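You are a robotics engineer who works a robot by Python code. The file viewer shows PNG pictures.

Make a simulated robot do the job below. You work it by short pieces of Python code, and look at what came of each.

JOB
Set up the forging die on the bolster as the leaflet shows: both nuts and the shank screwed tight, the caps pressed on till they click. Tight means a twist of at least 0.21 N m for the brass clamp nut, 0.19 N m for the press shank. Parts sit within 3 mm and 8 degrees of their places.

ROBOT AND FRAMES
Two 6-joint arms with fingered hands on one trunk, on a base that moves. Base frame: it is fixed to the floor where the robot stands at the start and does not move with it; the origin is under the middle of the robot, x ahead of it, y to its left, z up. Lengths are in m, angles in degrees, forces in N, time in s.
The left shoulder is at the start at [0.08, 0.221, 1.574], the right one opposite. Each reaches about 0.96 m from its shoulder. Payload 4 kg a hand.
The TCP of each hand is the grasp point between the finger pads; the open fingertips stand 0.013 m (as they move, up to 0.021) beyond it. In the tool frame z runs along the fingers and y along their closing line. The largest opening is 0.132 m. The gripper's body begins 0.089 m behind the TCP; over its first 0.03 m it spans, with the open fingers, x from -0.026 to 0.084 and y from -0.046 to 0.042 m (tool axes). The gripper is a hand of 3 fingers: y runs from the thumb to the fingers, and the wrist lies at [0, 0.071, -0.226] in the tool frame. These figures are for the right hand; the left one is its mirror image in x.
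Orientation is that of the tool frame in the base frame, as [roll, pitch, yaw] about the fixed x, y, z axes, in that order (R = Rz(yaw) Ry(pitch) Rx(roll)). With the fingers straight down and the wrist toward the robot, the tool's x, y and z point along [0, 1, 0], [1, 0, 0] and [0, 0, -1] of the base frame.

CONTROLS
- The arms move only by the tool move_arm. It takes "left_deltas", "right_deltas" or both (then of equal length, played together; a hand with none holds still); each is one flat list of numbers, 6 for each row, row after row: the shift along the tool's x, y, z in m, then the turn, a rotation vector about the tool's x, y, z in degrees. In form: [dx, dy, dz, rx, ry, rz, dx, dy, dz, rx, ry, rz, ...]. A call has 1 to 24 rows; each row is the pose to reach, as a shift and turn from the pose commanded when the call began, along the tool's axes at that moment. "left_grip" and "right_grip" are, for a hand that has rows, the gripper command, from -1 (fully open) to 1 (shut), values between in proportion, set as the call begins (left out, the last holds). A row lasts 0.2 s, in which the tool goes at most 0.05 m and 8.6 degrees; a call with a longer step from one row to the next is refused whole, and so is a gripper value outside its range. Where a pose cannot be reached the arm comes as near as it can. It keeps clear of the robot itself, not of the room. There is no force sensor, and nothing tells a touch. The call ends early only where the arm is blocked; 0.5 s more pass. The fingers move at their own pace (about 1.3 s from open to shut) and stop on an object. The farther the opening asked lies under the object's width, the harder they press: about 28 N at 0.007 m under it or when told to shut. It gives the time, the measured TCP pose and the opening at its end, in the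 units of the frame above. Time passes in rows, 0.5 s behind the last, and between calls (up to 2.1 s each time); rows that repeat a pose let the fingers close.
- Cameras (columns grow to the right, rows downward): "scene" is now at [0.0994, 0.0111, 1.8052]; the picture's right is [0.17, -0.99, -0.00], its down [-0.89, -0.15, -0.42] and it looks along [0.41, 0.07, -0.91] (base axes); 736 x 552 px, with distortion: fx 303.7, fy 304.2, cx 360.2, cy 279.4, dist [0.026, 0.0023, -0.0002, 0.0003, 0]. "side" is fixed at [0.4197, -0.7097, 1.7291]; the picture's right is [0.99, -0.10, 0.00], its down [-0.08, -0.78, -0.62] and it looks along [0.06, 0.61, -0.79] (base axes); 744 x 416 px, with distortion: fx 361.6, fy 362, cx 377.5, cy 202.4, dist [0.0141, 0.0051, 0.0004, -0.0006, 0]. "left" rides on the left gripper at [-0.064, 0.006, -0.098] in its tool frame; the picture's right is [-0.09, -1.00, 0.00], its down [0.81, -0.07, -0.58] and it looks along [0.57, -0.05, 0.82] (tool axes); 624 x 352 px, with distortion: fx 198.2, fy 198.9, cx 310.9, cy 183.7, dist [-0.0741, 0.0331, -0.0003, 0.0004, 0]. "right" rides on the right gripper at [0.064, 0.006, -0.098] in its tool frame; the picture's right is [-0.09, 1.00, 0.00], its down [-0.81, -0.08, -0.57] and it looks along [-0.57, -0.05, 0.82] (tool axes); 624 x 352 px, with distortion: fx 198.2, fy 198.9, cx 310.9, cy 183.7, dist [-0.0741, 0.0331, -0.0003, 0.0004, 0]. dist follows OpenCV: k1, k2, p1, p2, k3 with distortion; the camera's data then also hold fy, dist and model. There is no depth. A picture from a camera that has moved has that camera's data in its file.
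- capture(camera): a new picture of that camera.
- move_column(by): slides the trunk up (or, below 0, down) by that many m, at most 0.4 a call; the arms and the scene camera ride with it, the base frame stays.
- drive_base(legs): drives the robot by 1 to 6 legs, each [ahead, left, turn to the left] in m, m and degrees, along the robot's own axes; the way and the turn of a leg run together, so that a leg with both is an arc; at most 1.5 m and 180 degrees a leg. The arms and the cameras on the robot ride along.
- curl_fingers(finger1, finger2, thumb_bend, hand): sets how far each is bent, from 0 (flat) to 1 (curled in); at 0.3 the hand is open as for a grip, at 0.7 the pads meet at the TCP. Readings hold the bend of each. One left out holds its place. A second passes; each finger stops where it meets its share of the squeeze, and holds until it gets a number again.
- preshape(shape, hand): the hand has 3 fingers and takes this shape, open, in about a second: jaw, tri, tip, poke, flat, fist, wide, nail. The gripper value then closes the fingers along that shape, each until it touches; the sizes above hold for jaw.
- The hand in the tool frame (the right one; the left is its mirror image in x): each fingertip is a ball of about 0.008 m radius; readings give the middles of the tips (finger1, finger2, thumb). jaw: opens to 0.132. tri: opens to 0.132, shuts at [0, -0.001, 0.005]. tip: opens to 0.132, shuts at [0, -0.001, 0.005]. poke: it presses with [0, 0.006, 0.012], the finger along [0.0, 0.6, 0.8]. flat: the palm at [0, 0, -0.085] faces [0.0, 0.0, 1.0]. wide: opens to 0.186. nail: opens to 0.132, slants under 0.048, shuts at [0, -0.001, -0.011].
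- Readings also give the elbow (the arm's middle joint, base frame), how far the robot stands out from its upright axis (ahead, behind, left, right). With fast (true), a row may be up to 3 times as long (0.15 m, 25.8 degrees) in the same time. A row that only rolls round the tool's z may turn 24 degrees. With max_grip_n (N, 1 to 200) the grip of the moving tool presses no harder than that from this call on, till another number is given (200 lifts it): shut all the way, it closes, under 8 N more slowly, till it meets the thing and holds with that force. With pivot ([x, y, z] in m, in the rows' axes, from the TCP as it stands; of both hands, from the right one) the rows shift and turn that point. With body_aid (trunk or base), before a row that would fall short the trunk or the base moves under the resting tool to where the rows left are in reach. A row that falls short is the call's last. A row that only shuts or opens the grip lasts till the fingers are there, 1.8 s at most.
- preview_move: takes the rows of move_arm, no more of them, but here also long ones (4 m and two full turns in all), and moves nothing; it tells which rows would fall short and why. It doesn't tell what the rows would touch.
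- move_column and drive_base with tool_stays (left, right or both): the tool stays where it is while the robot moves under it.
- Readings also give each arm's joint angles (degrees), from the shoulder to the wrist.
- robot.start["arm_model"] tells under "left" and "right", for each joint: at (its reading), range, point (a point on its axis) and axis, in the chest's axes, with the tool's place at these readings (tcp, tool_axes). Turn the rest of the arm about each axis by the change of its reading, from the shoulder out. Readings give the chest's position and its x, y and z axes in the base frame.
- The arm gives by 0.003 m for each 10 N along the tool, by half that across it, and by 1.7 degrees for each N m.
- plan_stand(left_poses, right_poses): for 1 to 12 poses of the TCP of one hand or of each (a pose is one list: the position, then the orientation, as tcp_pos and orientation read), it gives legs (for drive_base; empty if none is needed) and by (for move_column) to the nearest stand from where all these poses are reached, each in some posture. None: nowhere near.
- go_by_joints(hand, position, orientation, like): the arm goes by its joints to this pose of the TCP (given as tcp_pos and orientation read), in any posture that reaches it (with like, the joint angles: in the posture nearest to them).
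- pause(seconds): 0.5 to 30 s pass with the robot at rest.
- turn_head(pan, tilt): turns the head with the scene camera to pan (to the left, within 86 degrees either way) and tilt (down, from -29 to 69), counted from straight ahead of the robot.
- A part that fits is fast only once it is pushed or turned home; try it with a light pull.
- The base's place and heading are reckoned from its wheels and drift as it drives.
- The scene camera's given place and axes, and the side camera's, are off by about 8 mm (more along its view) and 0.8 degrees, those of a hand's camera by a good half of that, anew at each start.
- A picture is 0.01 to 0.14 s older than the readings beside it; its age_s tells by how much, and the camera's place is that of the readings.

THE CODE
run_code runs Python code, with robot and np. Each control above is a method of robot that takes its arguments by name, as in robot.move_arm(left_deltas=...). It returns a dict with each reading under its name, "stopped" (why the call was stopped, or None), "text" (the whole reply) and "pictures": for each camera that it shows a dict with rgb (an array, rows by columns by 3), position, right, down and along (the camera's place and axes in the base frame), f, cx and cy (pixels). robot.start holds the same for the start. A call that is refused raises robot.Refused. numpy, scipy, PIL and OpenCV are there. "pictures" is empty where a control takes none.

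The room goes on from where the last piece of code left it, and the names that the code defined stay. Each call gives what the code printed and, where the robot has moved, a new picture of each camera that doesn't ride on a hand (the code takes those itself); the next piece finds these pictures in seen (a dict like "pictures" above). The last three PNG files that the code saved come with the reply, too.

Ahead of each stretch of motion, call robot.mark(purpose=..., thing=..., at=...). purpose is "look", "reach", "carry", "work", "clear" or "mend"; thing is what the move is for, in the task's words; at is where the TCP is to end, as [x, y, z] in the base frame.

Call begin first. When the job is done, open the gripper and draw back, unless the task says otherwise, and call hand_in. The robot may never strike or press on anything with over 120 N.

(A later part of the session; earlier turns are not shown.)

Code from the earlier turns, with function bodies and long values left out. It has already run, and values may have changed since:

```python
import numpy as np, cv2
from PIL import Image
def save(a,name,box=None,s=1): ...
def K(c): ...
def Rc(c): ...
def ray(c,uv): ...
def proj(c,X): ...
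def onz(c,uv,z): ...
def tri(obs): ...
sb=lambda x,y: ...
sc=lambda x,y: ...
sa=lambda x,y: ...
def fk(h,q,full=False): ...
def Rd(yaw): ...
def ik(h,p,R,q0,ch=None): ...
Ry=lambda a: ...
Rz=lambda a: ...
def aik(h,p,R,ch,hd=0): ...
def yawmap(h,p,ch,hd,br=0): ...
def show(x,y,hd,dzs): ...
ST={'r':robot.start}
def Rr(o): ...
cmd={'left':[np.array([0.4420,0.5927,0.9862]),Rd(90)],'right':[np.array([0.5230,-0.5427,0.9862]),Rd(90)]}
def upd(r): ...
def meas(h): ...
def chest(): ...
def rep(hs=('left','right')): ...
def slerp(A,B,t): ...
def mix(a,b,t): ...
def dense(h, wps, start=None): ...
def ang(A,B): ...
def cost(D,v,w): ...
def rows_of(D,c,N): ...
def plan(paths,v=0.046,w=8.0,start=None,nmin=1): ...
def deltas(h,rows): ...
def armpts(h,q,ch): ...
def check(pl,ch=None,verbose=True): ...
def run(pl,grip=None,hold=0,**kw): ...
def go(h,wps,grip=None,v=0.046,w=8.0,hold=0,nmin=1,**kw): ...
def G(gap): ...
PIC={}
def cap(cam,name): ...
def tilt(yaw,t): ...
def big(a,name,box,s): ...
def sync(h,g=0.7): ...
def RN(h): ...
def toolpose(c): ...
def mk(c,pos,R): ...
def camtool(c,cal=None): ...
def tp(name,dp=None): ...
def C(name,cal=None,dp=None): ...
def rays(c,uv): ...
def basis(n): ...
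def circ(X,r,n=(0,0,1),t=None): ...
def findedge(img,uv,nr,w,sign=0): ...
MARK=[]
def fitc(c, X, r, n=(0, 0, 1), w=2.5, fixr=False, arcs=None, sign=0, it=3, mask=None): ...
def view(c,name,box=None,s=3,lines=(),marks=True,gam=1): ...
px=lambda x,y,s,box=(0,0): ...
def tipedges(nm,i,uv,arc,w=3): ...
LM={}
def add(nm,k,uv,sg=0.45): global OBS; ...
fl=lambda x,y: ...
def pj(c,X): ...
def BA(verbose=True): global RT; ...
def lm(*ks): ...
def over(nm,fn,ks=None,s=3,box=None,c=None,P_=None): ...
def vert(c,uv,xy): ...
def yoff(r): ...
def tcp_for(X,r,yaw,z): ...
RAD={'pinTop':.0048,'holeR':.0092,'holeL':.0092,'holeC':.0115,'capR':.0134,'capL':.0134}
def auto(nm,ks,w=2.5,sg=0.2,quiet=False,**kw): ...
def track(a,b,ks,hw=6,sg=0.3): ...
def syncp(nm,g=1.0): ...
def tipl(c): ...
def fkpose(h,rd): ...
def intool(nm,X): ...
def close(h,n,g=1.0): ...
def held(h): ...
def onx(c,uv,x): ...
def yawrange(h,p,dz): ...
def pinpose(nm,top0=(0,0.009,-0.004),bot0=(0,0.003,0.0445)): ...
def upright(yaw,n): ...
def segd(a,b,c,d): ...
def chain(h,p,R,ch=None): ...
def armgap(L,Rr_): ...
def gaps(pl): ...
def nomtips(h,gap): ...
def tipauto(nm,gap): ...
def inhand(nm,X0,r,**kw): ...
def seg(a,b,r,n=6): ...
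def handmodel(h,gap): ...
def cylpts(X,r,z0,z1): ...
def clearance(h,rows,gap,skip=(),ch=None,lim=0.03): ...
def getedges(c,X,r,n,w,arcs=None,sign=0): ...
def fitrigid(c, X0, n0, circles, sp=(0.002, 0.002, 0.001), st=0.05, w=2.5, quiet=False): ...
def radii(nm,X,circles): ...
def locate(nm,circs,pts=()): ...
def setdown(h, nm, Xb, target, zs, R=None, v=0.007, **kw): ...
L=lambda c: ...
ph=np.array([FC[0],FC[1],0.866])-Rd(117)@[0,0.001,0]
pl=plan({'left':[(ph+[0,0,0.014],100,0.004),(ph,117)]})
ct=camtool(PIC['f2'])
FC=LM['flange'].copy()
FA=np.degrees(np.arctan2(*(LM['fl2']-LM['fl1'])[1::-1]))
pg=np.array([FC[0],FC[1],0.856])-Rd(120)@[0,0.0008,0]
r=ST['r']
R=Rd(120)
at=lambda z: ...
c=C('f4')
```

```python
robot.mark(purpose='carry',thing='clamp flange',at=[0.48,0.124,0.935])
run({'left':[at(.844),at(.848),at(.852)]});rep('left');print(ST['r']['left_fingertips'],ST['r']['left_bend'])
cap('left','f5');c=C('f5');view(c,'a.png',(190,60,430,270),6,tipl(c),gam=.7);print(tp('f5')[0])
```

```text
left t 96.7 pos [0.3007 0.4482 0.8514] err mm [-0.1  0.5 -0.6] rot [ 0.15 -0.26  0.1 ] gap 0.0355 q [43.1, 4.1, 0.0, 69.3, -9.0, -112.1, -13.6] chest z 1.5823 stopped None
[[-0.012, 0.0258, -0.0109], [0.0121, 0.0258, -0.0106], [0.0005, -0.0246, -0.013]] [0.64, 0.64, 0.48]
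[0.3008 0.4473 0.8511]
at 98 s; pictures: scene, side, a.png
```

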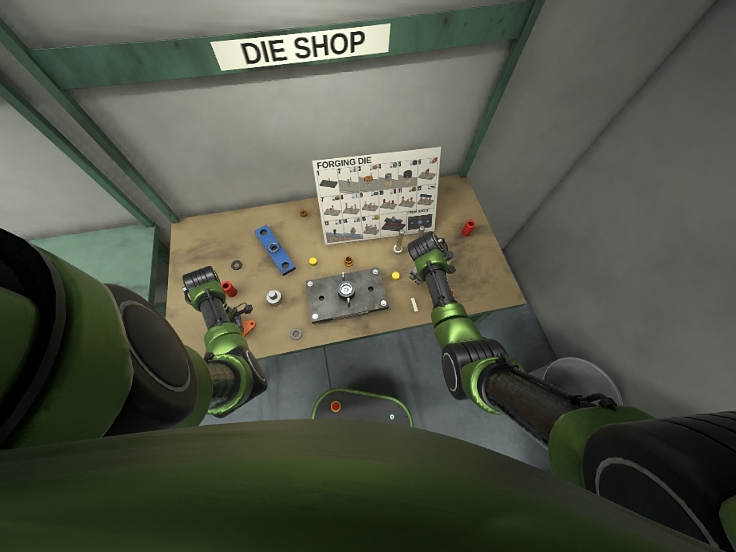

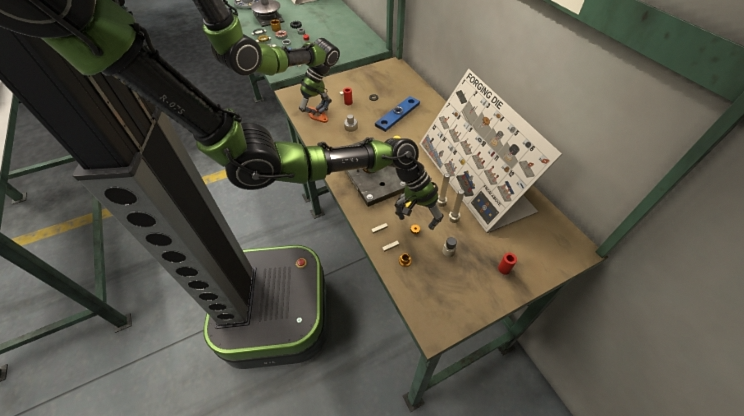

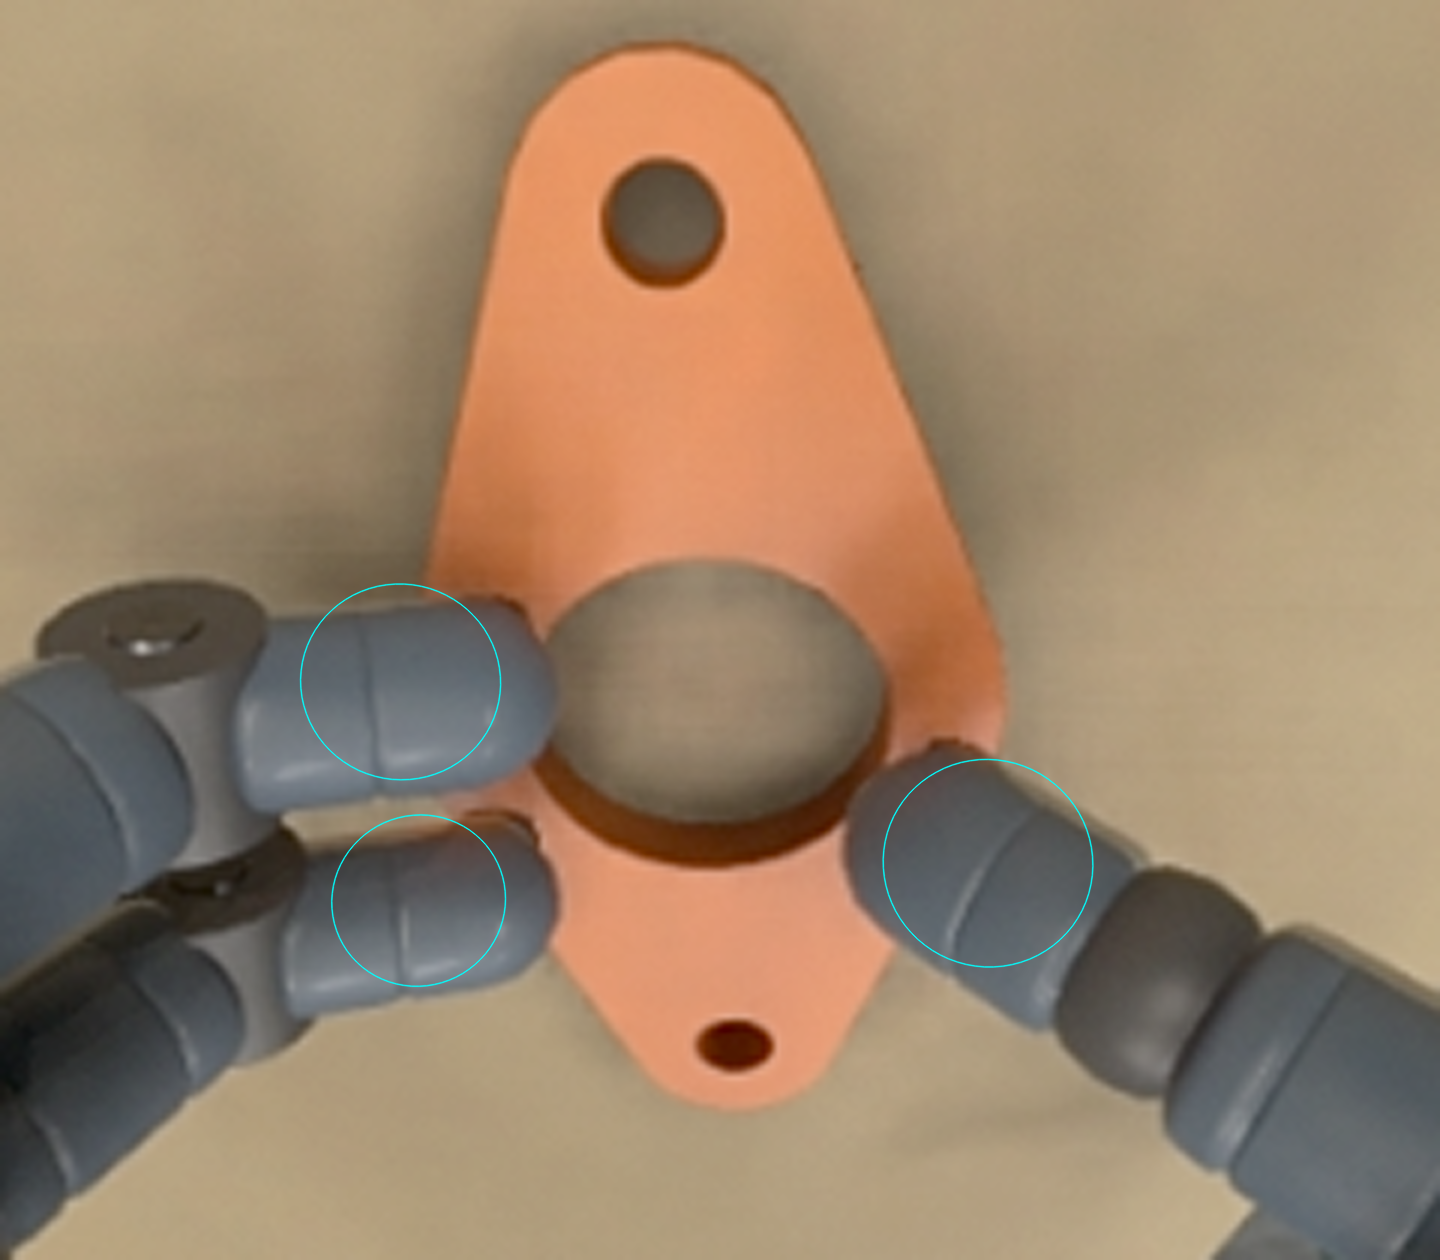

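```python
robot.mark(purpose='mend',thing='clamp flange',at=[pg[0],pg[1],0.854])
go('left',[(np.array([pg[0],pg[1],0.871]),108)],grip=G(0.07),v=0.01)
upd(robot.preshape(shape='jaw',hand='left'))
cap('left','f6');c=C('f6')
h1=fitc(c,LM['fl1'],.0046,w=3);h2=fitc(c,LM['fl2'],.0046,w=3);fc=fitc(c,LM['flange'],.018,w=3);MARK.clear();print(h1['X'],h2['X'],fc['X'],tp('f6')[0]-cmd['left'][0])
syncp('f6',.5);FC=fc['X'];pg=np.array([FC[0],FC[1],0.8535])-Rd(120)@[0,0.001,0]
go('left',[(pg+[0,0,0.009],117),(pg+[0,0,0.003],120),(pg,120,0,0.5)],grip=G(0.068),v=0.004,max_grip_n=5);print(ST['r']['left_fingertips'])
cap('left','f7');c=C('f7');view(c,'a.png',(190,60,430,270),6,tipl(c),gam=.7);print(tp('f7')[0])
fc=fitc(c,FC,.018,w=3);print(intool('f7',fc['X']),fc['r']);MARK.clear()
```

```text
left t 98.8 pos [0.3003 0.4469 0.8687] err mm [-0.5 -0.8 -2.3] rot [-0.03 -0.22  0.1 ] gap 0.0692 q [41.0, 2.2, 0.0, 75.1, -15.8, -113.8, -24.6] chest z 1.5823 stopped None
[0.3297 0.4113 0.8488] [0.2725 0.4819 0.8489] [0.3011 0.4465 0.8488] [-0.     -0.0011 -0.0012]
left t 101.5 pos [0.3011 0.4482 0.8537] err mm [0.8 2.2 0.2] rot [ 0.1  -0.17 -0.3 ] gap 0.069 q [43.0, 4.0, 0.0, 70.1, -9.2, -112.7, -13.9] chest z 1.5824 stopped None
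[[-0.012, 0.0428, 0.0051], [0.0127, 0.0448, 0.0049], [-0.0001, -0.0431, 0.0043]]
[0.3001 0.4474 0.8544]
[-0.0001  0.0005  0.0056] 0.01799499030327949
at 101 s; pictures: scene, side, a.png
```

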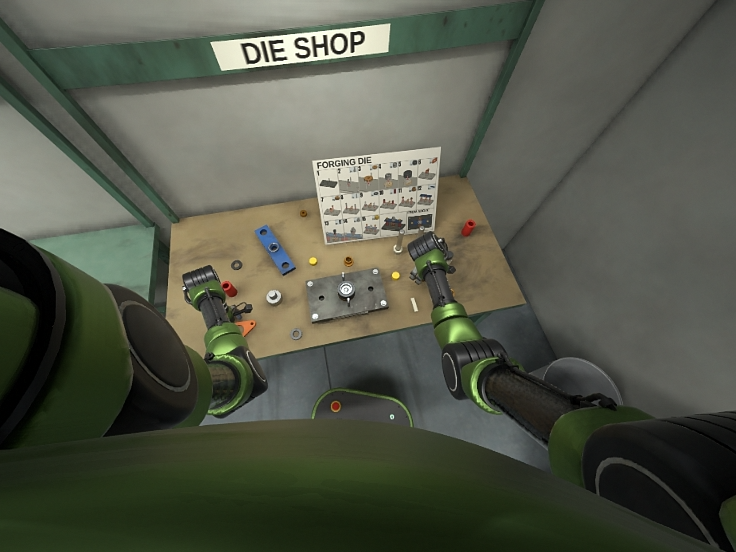

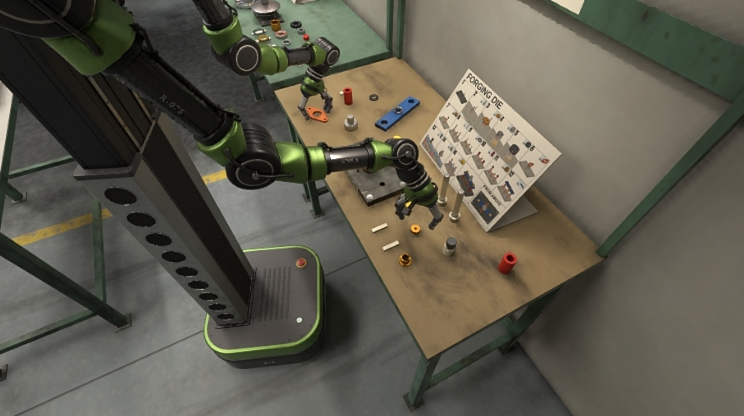

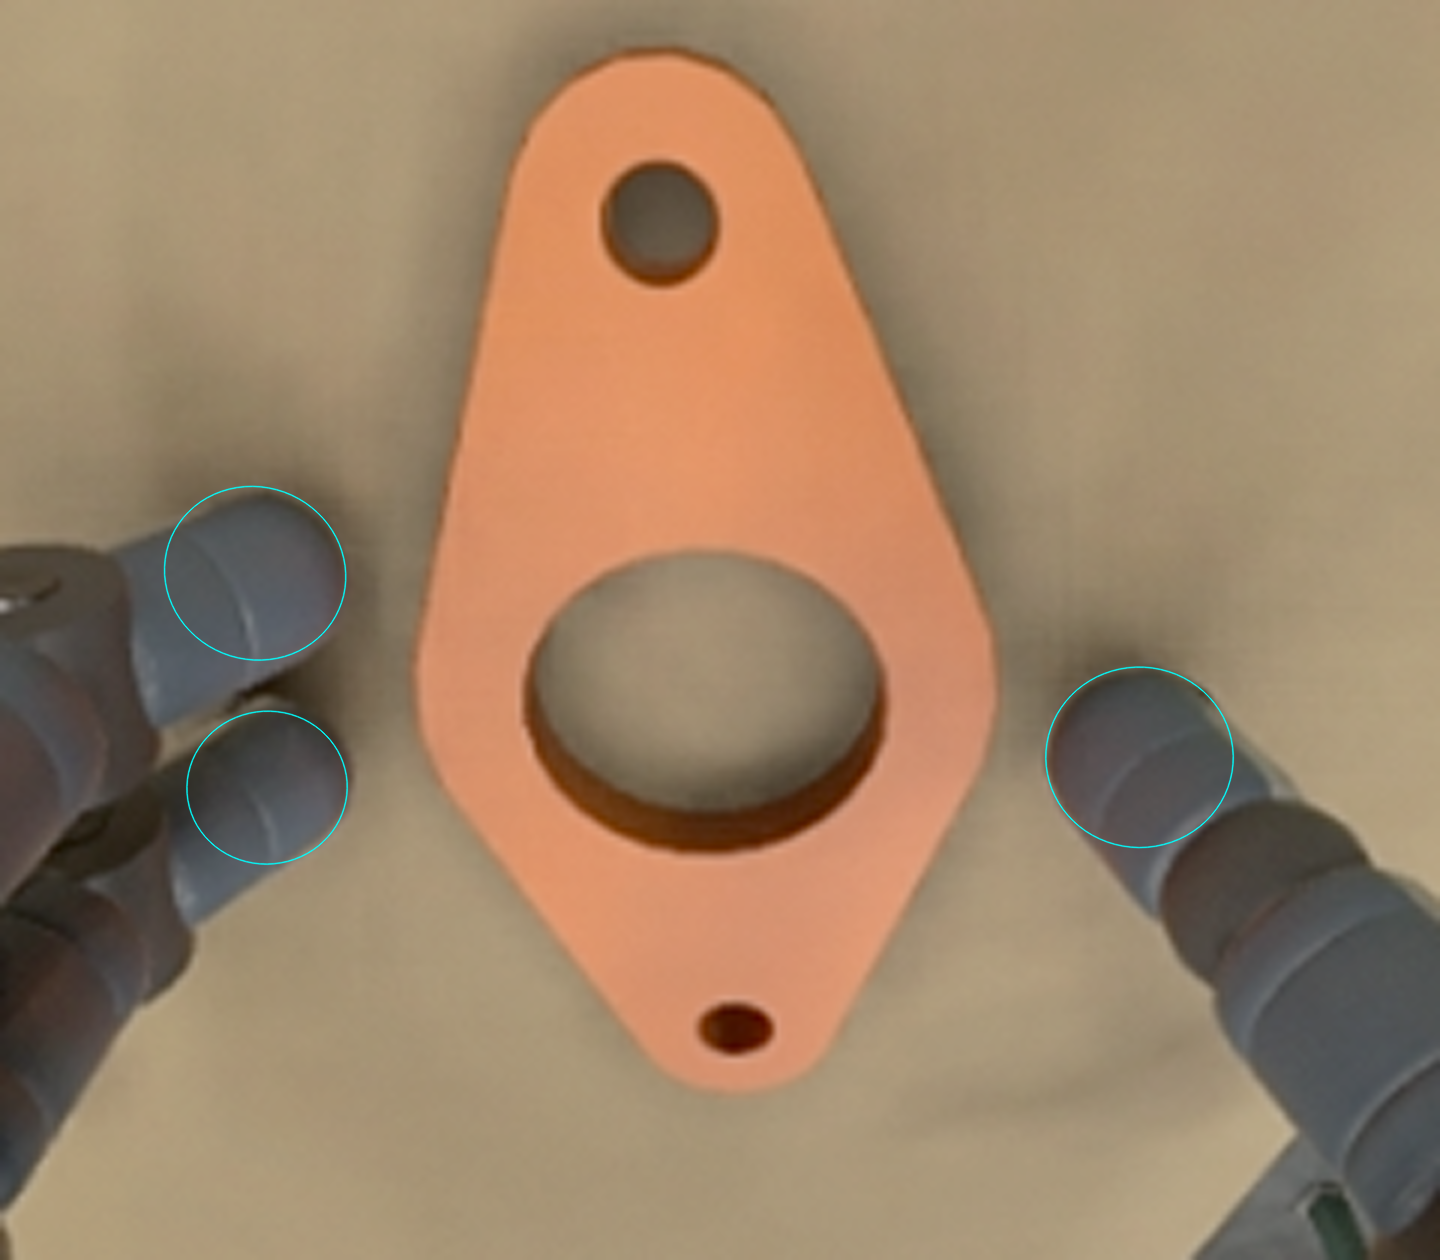

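```python
at=lambda z:(np.array([pg[0],pg[1],z]),Rd(120))
run({'left':[at(.8525)]*4},{'left':1},max_grip_n=5);rep('left');print(ST['r']['left_fingertips'])
cap('left','f8');c=C('f8');a=view(c,None,(210,60,410,260),4,tipl(c),gam=.7);print(tp('f8')[0])
robot.mark(purpose='carry',thing='clamp flange',at=[0.48,0.124,0.948])
run({'left':[at(.855),at(.858),at(.862)]});rep('left');print(ST['r']['left_fingertips'])
cap('left','f9');c=C('f9');b=view(c,None,(210,60,410,260),4,tipl(c),gam=.7)
Image.fromarray(np.hstack([a,b])).save('a.png')
```

```text
left t 102.9 pos [0.299  0.4482 0.854 ] err mm [-1.3  2.2  1.5] rot [ 0.05 -0.09  0.1 ] gap 0.0517 q [43.0, 4.0, 0.0, 70.1, -9.0, -112.8, -13.5] chest z 1.5832 stopped None
[[-0.012, 0.0347, 0.0051], [0.0114, 0.0342, 0.0043], [-0.0002, -0.0348, 0.0042]]
[0.299  0.447  0.8546]
left t 104.9 pos [0.2991 0.4471 0.8605] err mm [-1.2  1.1 -1.5] rot [-0.04 -0.14  0.1 ] gap 0.0399 q [43.2, 3.2, 0.0, 72.2, -9.2, -114.2, -13.9] chest z 1.5827 stopped None
[[-0.0117, 0.0295, 0.0051], [0.0121, 0.0297, 0.0057], [-0.0003, -0.0255, 0.0042]]
at 106 s; pictures: scene, side, a.png
```

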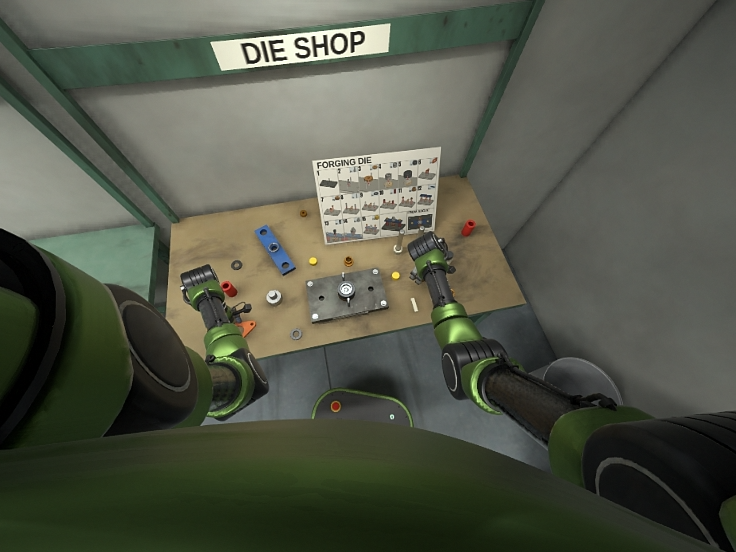

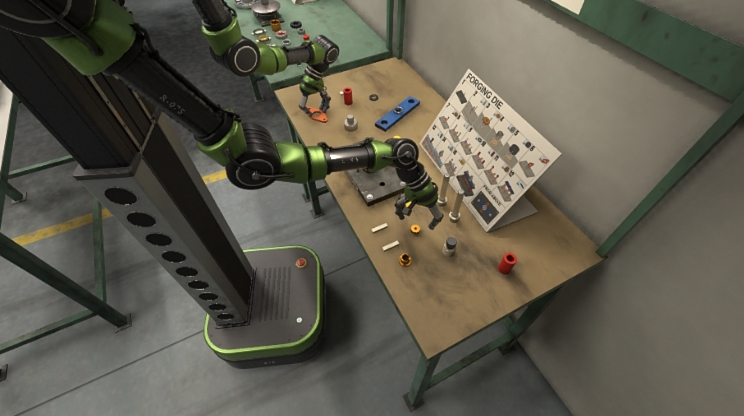

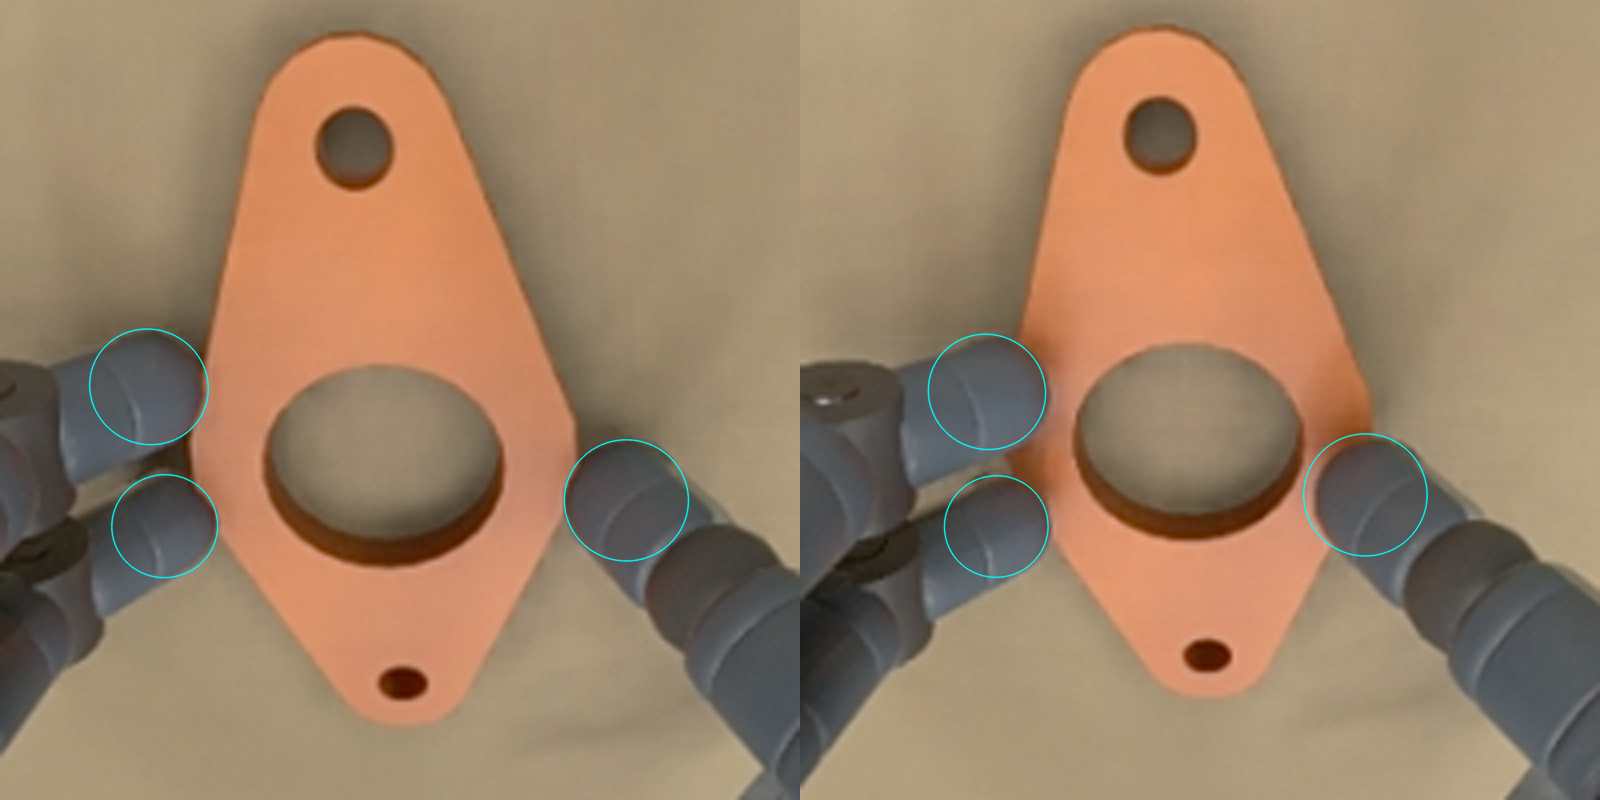

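```python
ct=camtool(PIC['f5']);b=(190,60)
print('f5 finger1 ball',onx(ct,px(457,692,6,b),-.0121),'joint',onx(ct,px(155,636,6,b),-.022))
print('f5 finger2 ball',onx(ct,px(470,903,6,b),.0121))
print('f5 thumb ball',onx(ct,px(948,852,6,b),0),'joint',onx(ct,px(1162,980,6,b),0))
for x in(-.018,-.016,-.014): print('nail1 front',x,onx(ct,px(525,612,6,b),x),'nail2',onx(ct,px(535,830,6,b),x+.0242),'thumb nail',onx(ct,px(930,745,6,b),x+.012))
ct=camtool(PIC['f4']);b=(190,110)
print('f4 ball',onx(ct,px(372,440,7,b),-.0121),'joint',onx(ct,px(15,392,7,b),-.022),'nail',onx(ct,px(442,338,7,b),-.016),'thumb',onx(ct,px(1250,645,7,b),0),onx(ct,px(1487,820,7,b),0))
view(PIC['f5'],'a.png',(235,145,385,235),12,gam=.6)
view(PIC['f4'],'b.png',(200,145,400,240),9,gam=.5)
```

```text
f5 finger1 ball [-0.0121  0.0211 -0.0119] joint [-0.022   0.0393 -0.0229]
f5 finger2 ball [ 0.0121  0.0211 -0.0106]
f5 thumb ball [ 0.     -0.0212 -0.0126] joint [ 0.     -0.0364 -0.0265]
nail1 front -0.018 [-0.018   0.0161 -0.0085] nail2 [ 0.0062  0.0156 -0.0064] thumb nail [-0.006  -0.0194 -0.0052]
nail1 front -0.016 [-0.016   0.0166 -0.005 ] nail2 [ 0.0082  0.0159 -0.004 ] thumb nail [-0.004  -0.0202 -0.0022]
nail1 front -0.014 [-0.014   0.0172 -0.0015] nail2 [ 0.0102  0.0162 -0.0016] thumb nail [-0.002  -0.021   0.0007]
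f4 ball [-0.0121  0.0324 -0.0113] joint [-0.022   0.0484 -0.0242] nail [-0.016   0.0292 -0.0033] thumb [ 0.     -0.0325 -0.0115] [ 0.     -0.0451 -0.0283]
at 106 s; pictures: a.png, b.png
```

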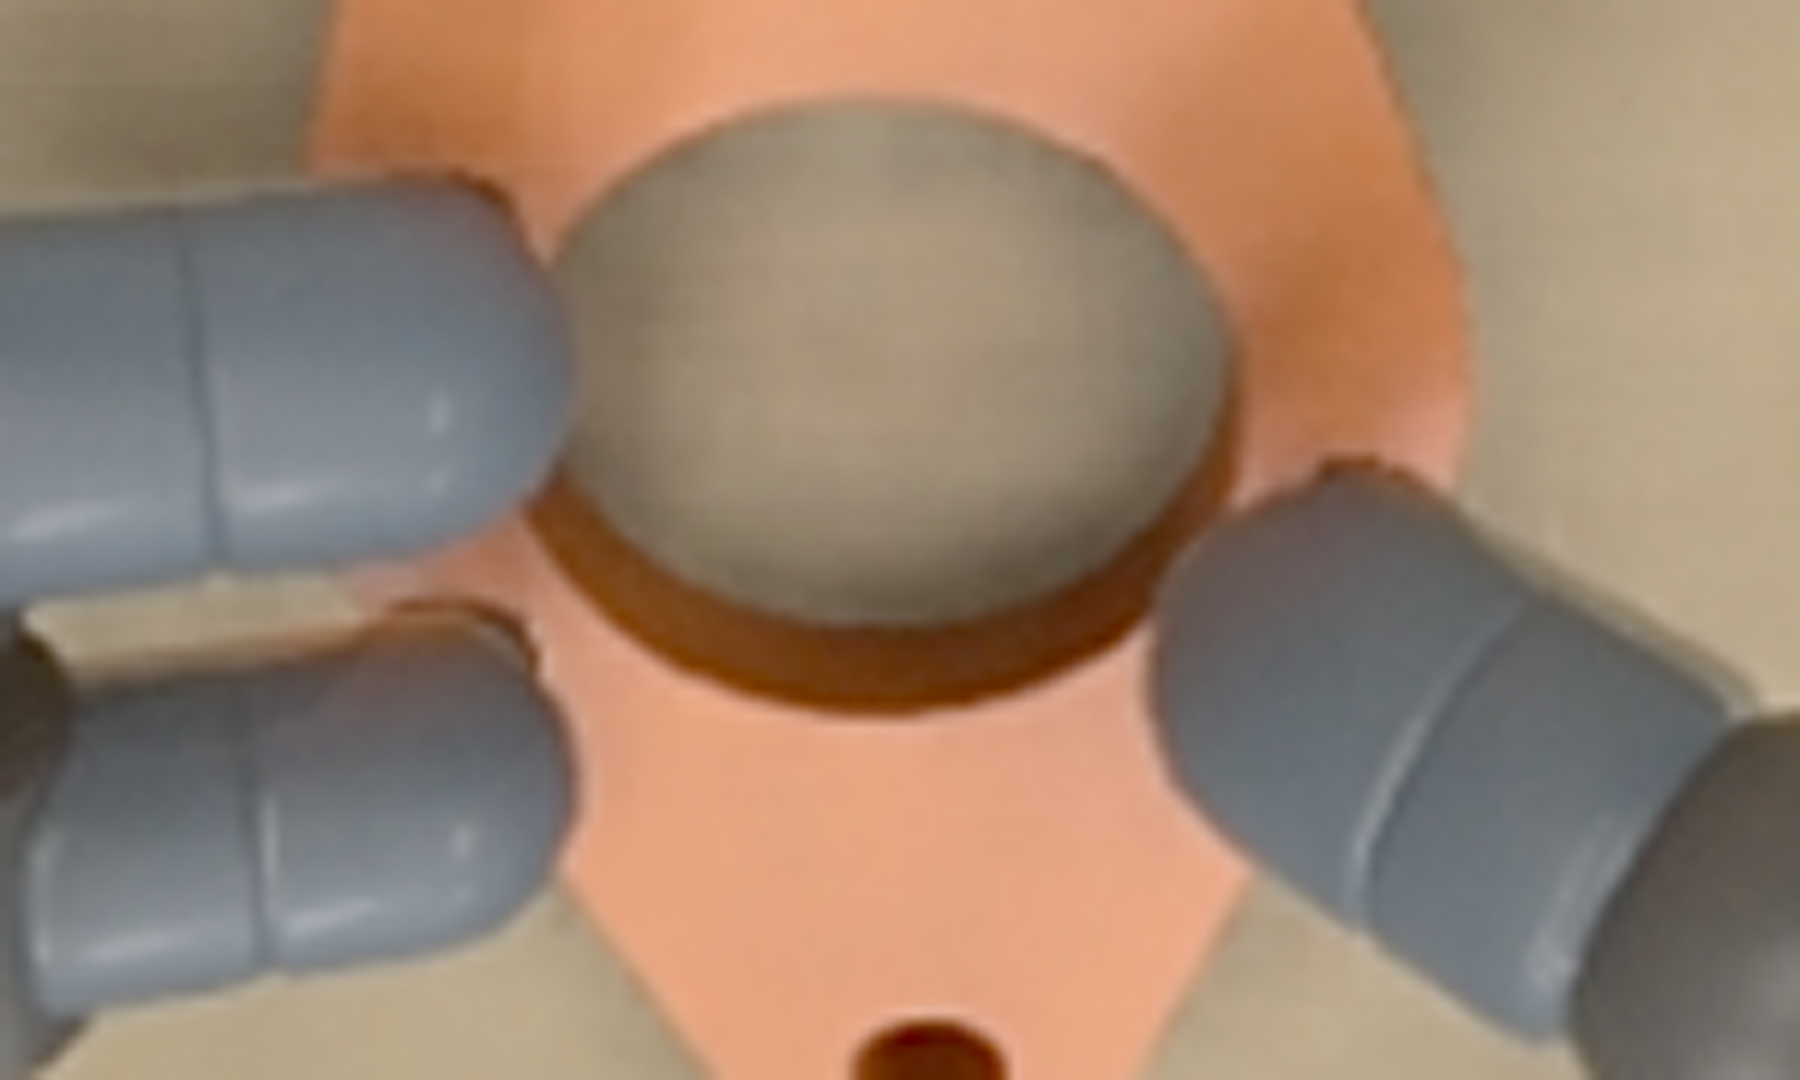

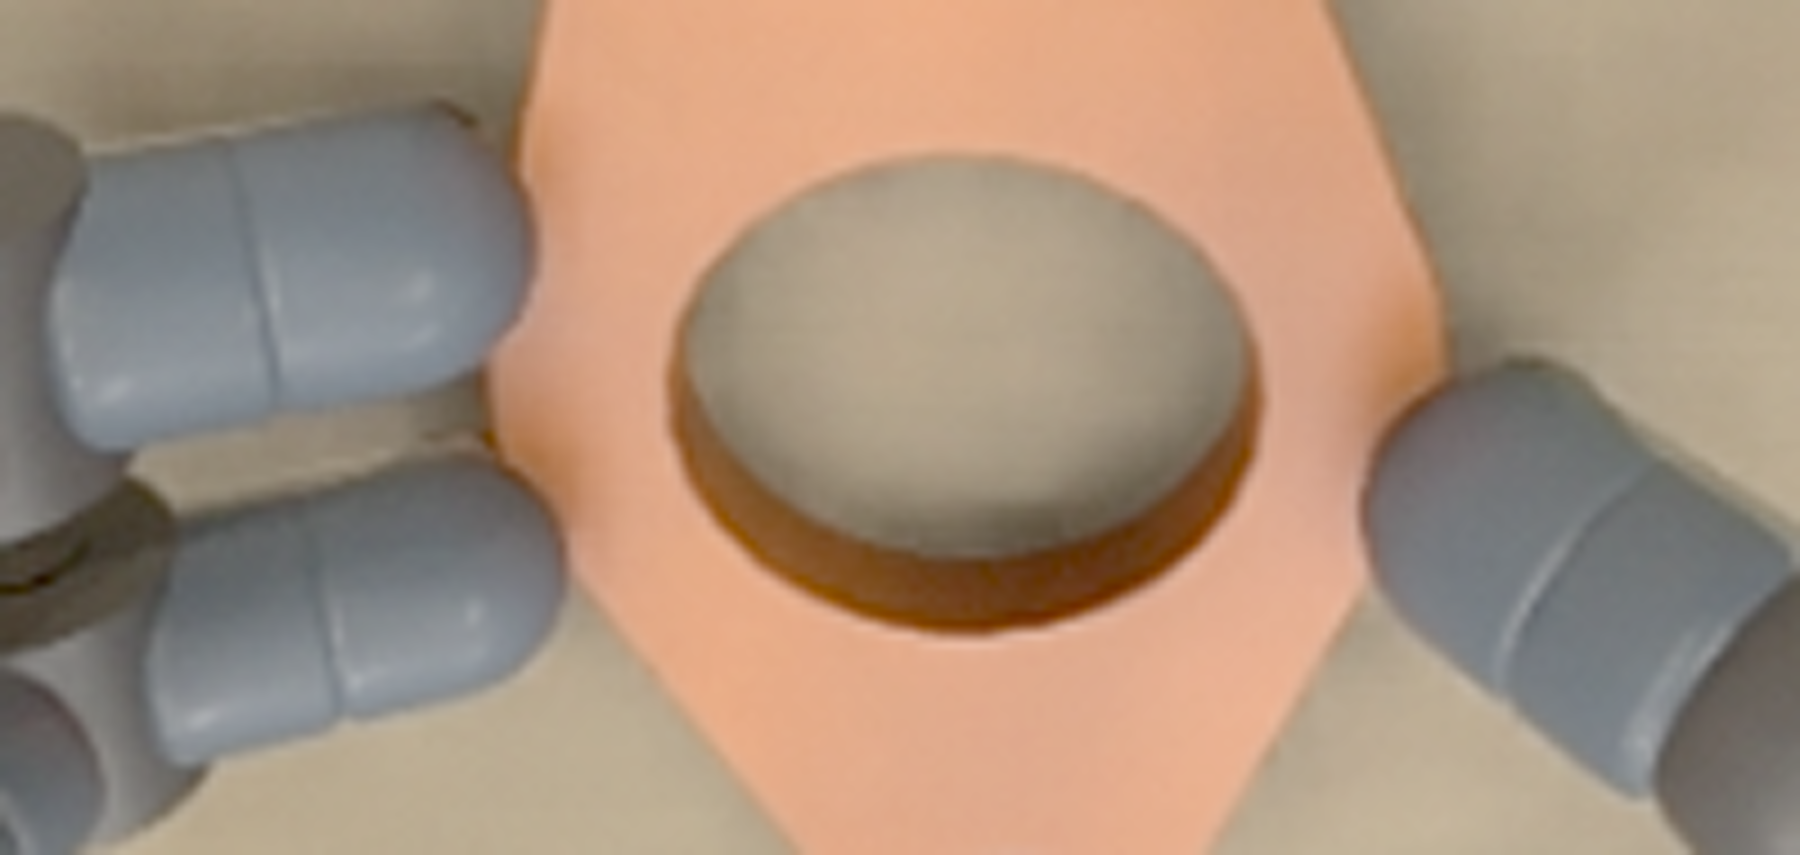

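```python
import inspect
c=cap('left','L_r0');view(c,'a.png',s=2,gam=0.8)
c=cap('scene','S_r0');view(c,'b.png',s=2,gam=0.9)
c=cap('side','D_r0');view(c,'c.png',s=2,gam=0.9)
print(LM.keys())
```

```text
dict_keys(['holeL', 'holeC', 'holeR', 'boltFL', 'boltFR', 'boltNL', 'boltNR', 'studFtop', 'studNtop', 'studFbase', 'studNbase', 'capL', 'capR', 'nutR', 'washerN', 'washerF', 'redLtop', 'redRtop', 'flange', 'blueN', 'blueF', 'blueC', 'shanktop', 'pinTop', 'pil1top', 'pil2top', 'punchtop', 'ringtop', 'bushF', 'bushR', 'white1', 'leafBL', 'disc', 'die', 'g1', 'g2', 'g3', 'g4', 'g5', 'leafBR', 'cFR', 'cFRb', 'nutL', 'cFL', 'cNR', 'fl1', 'fl2'])
at 106 s; pictures: a.png, b.png, c.png
```

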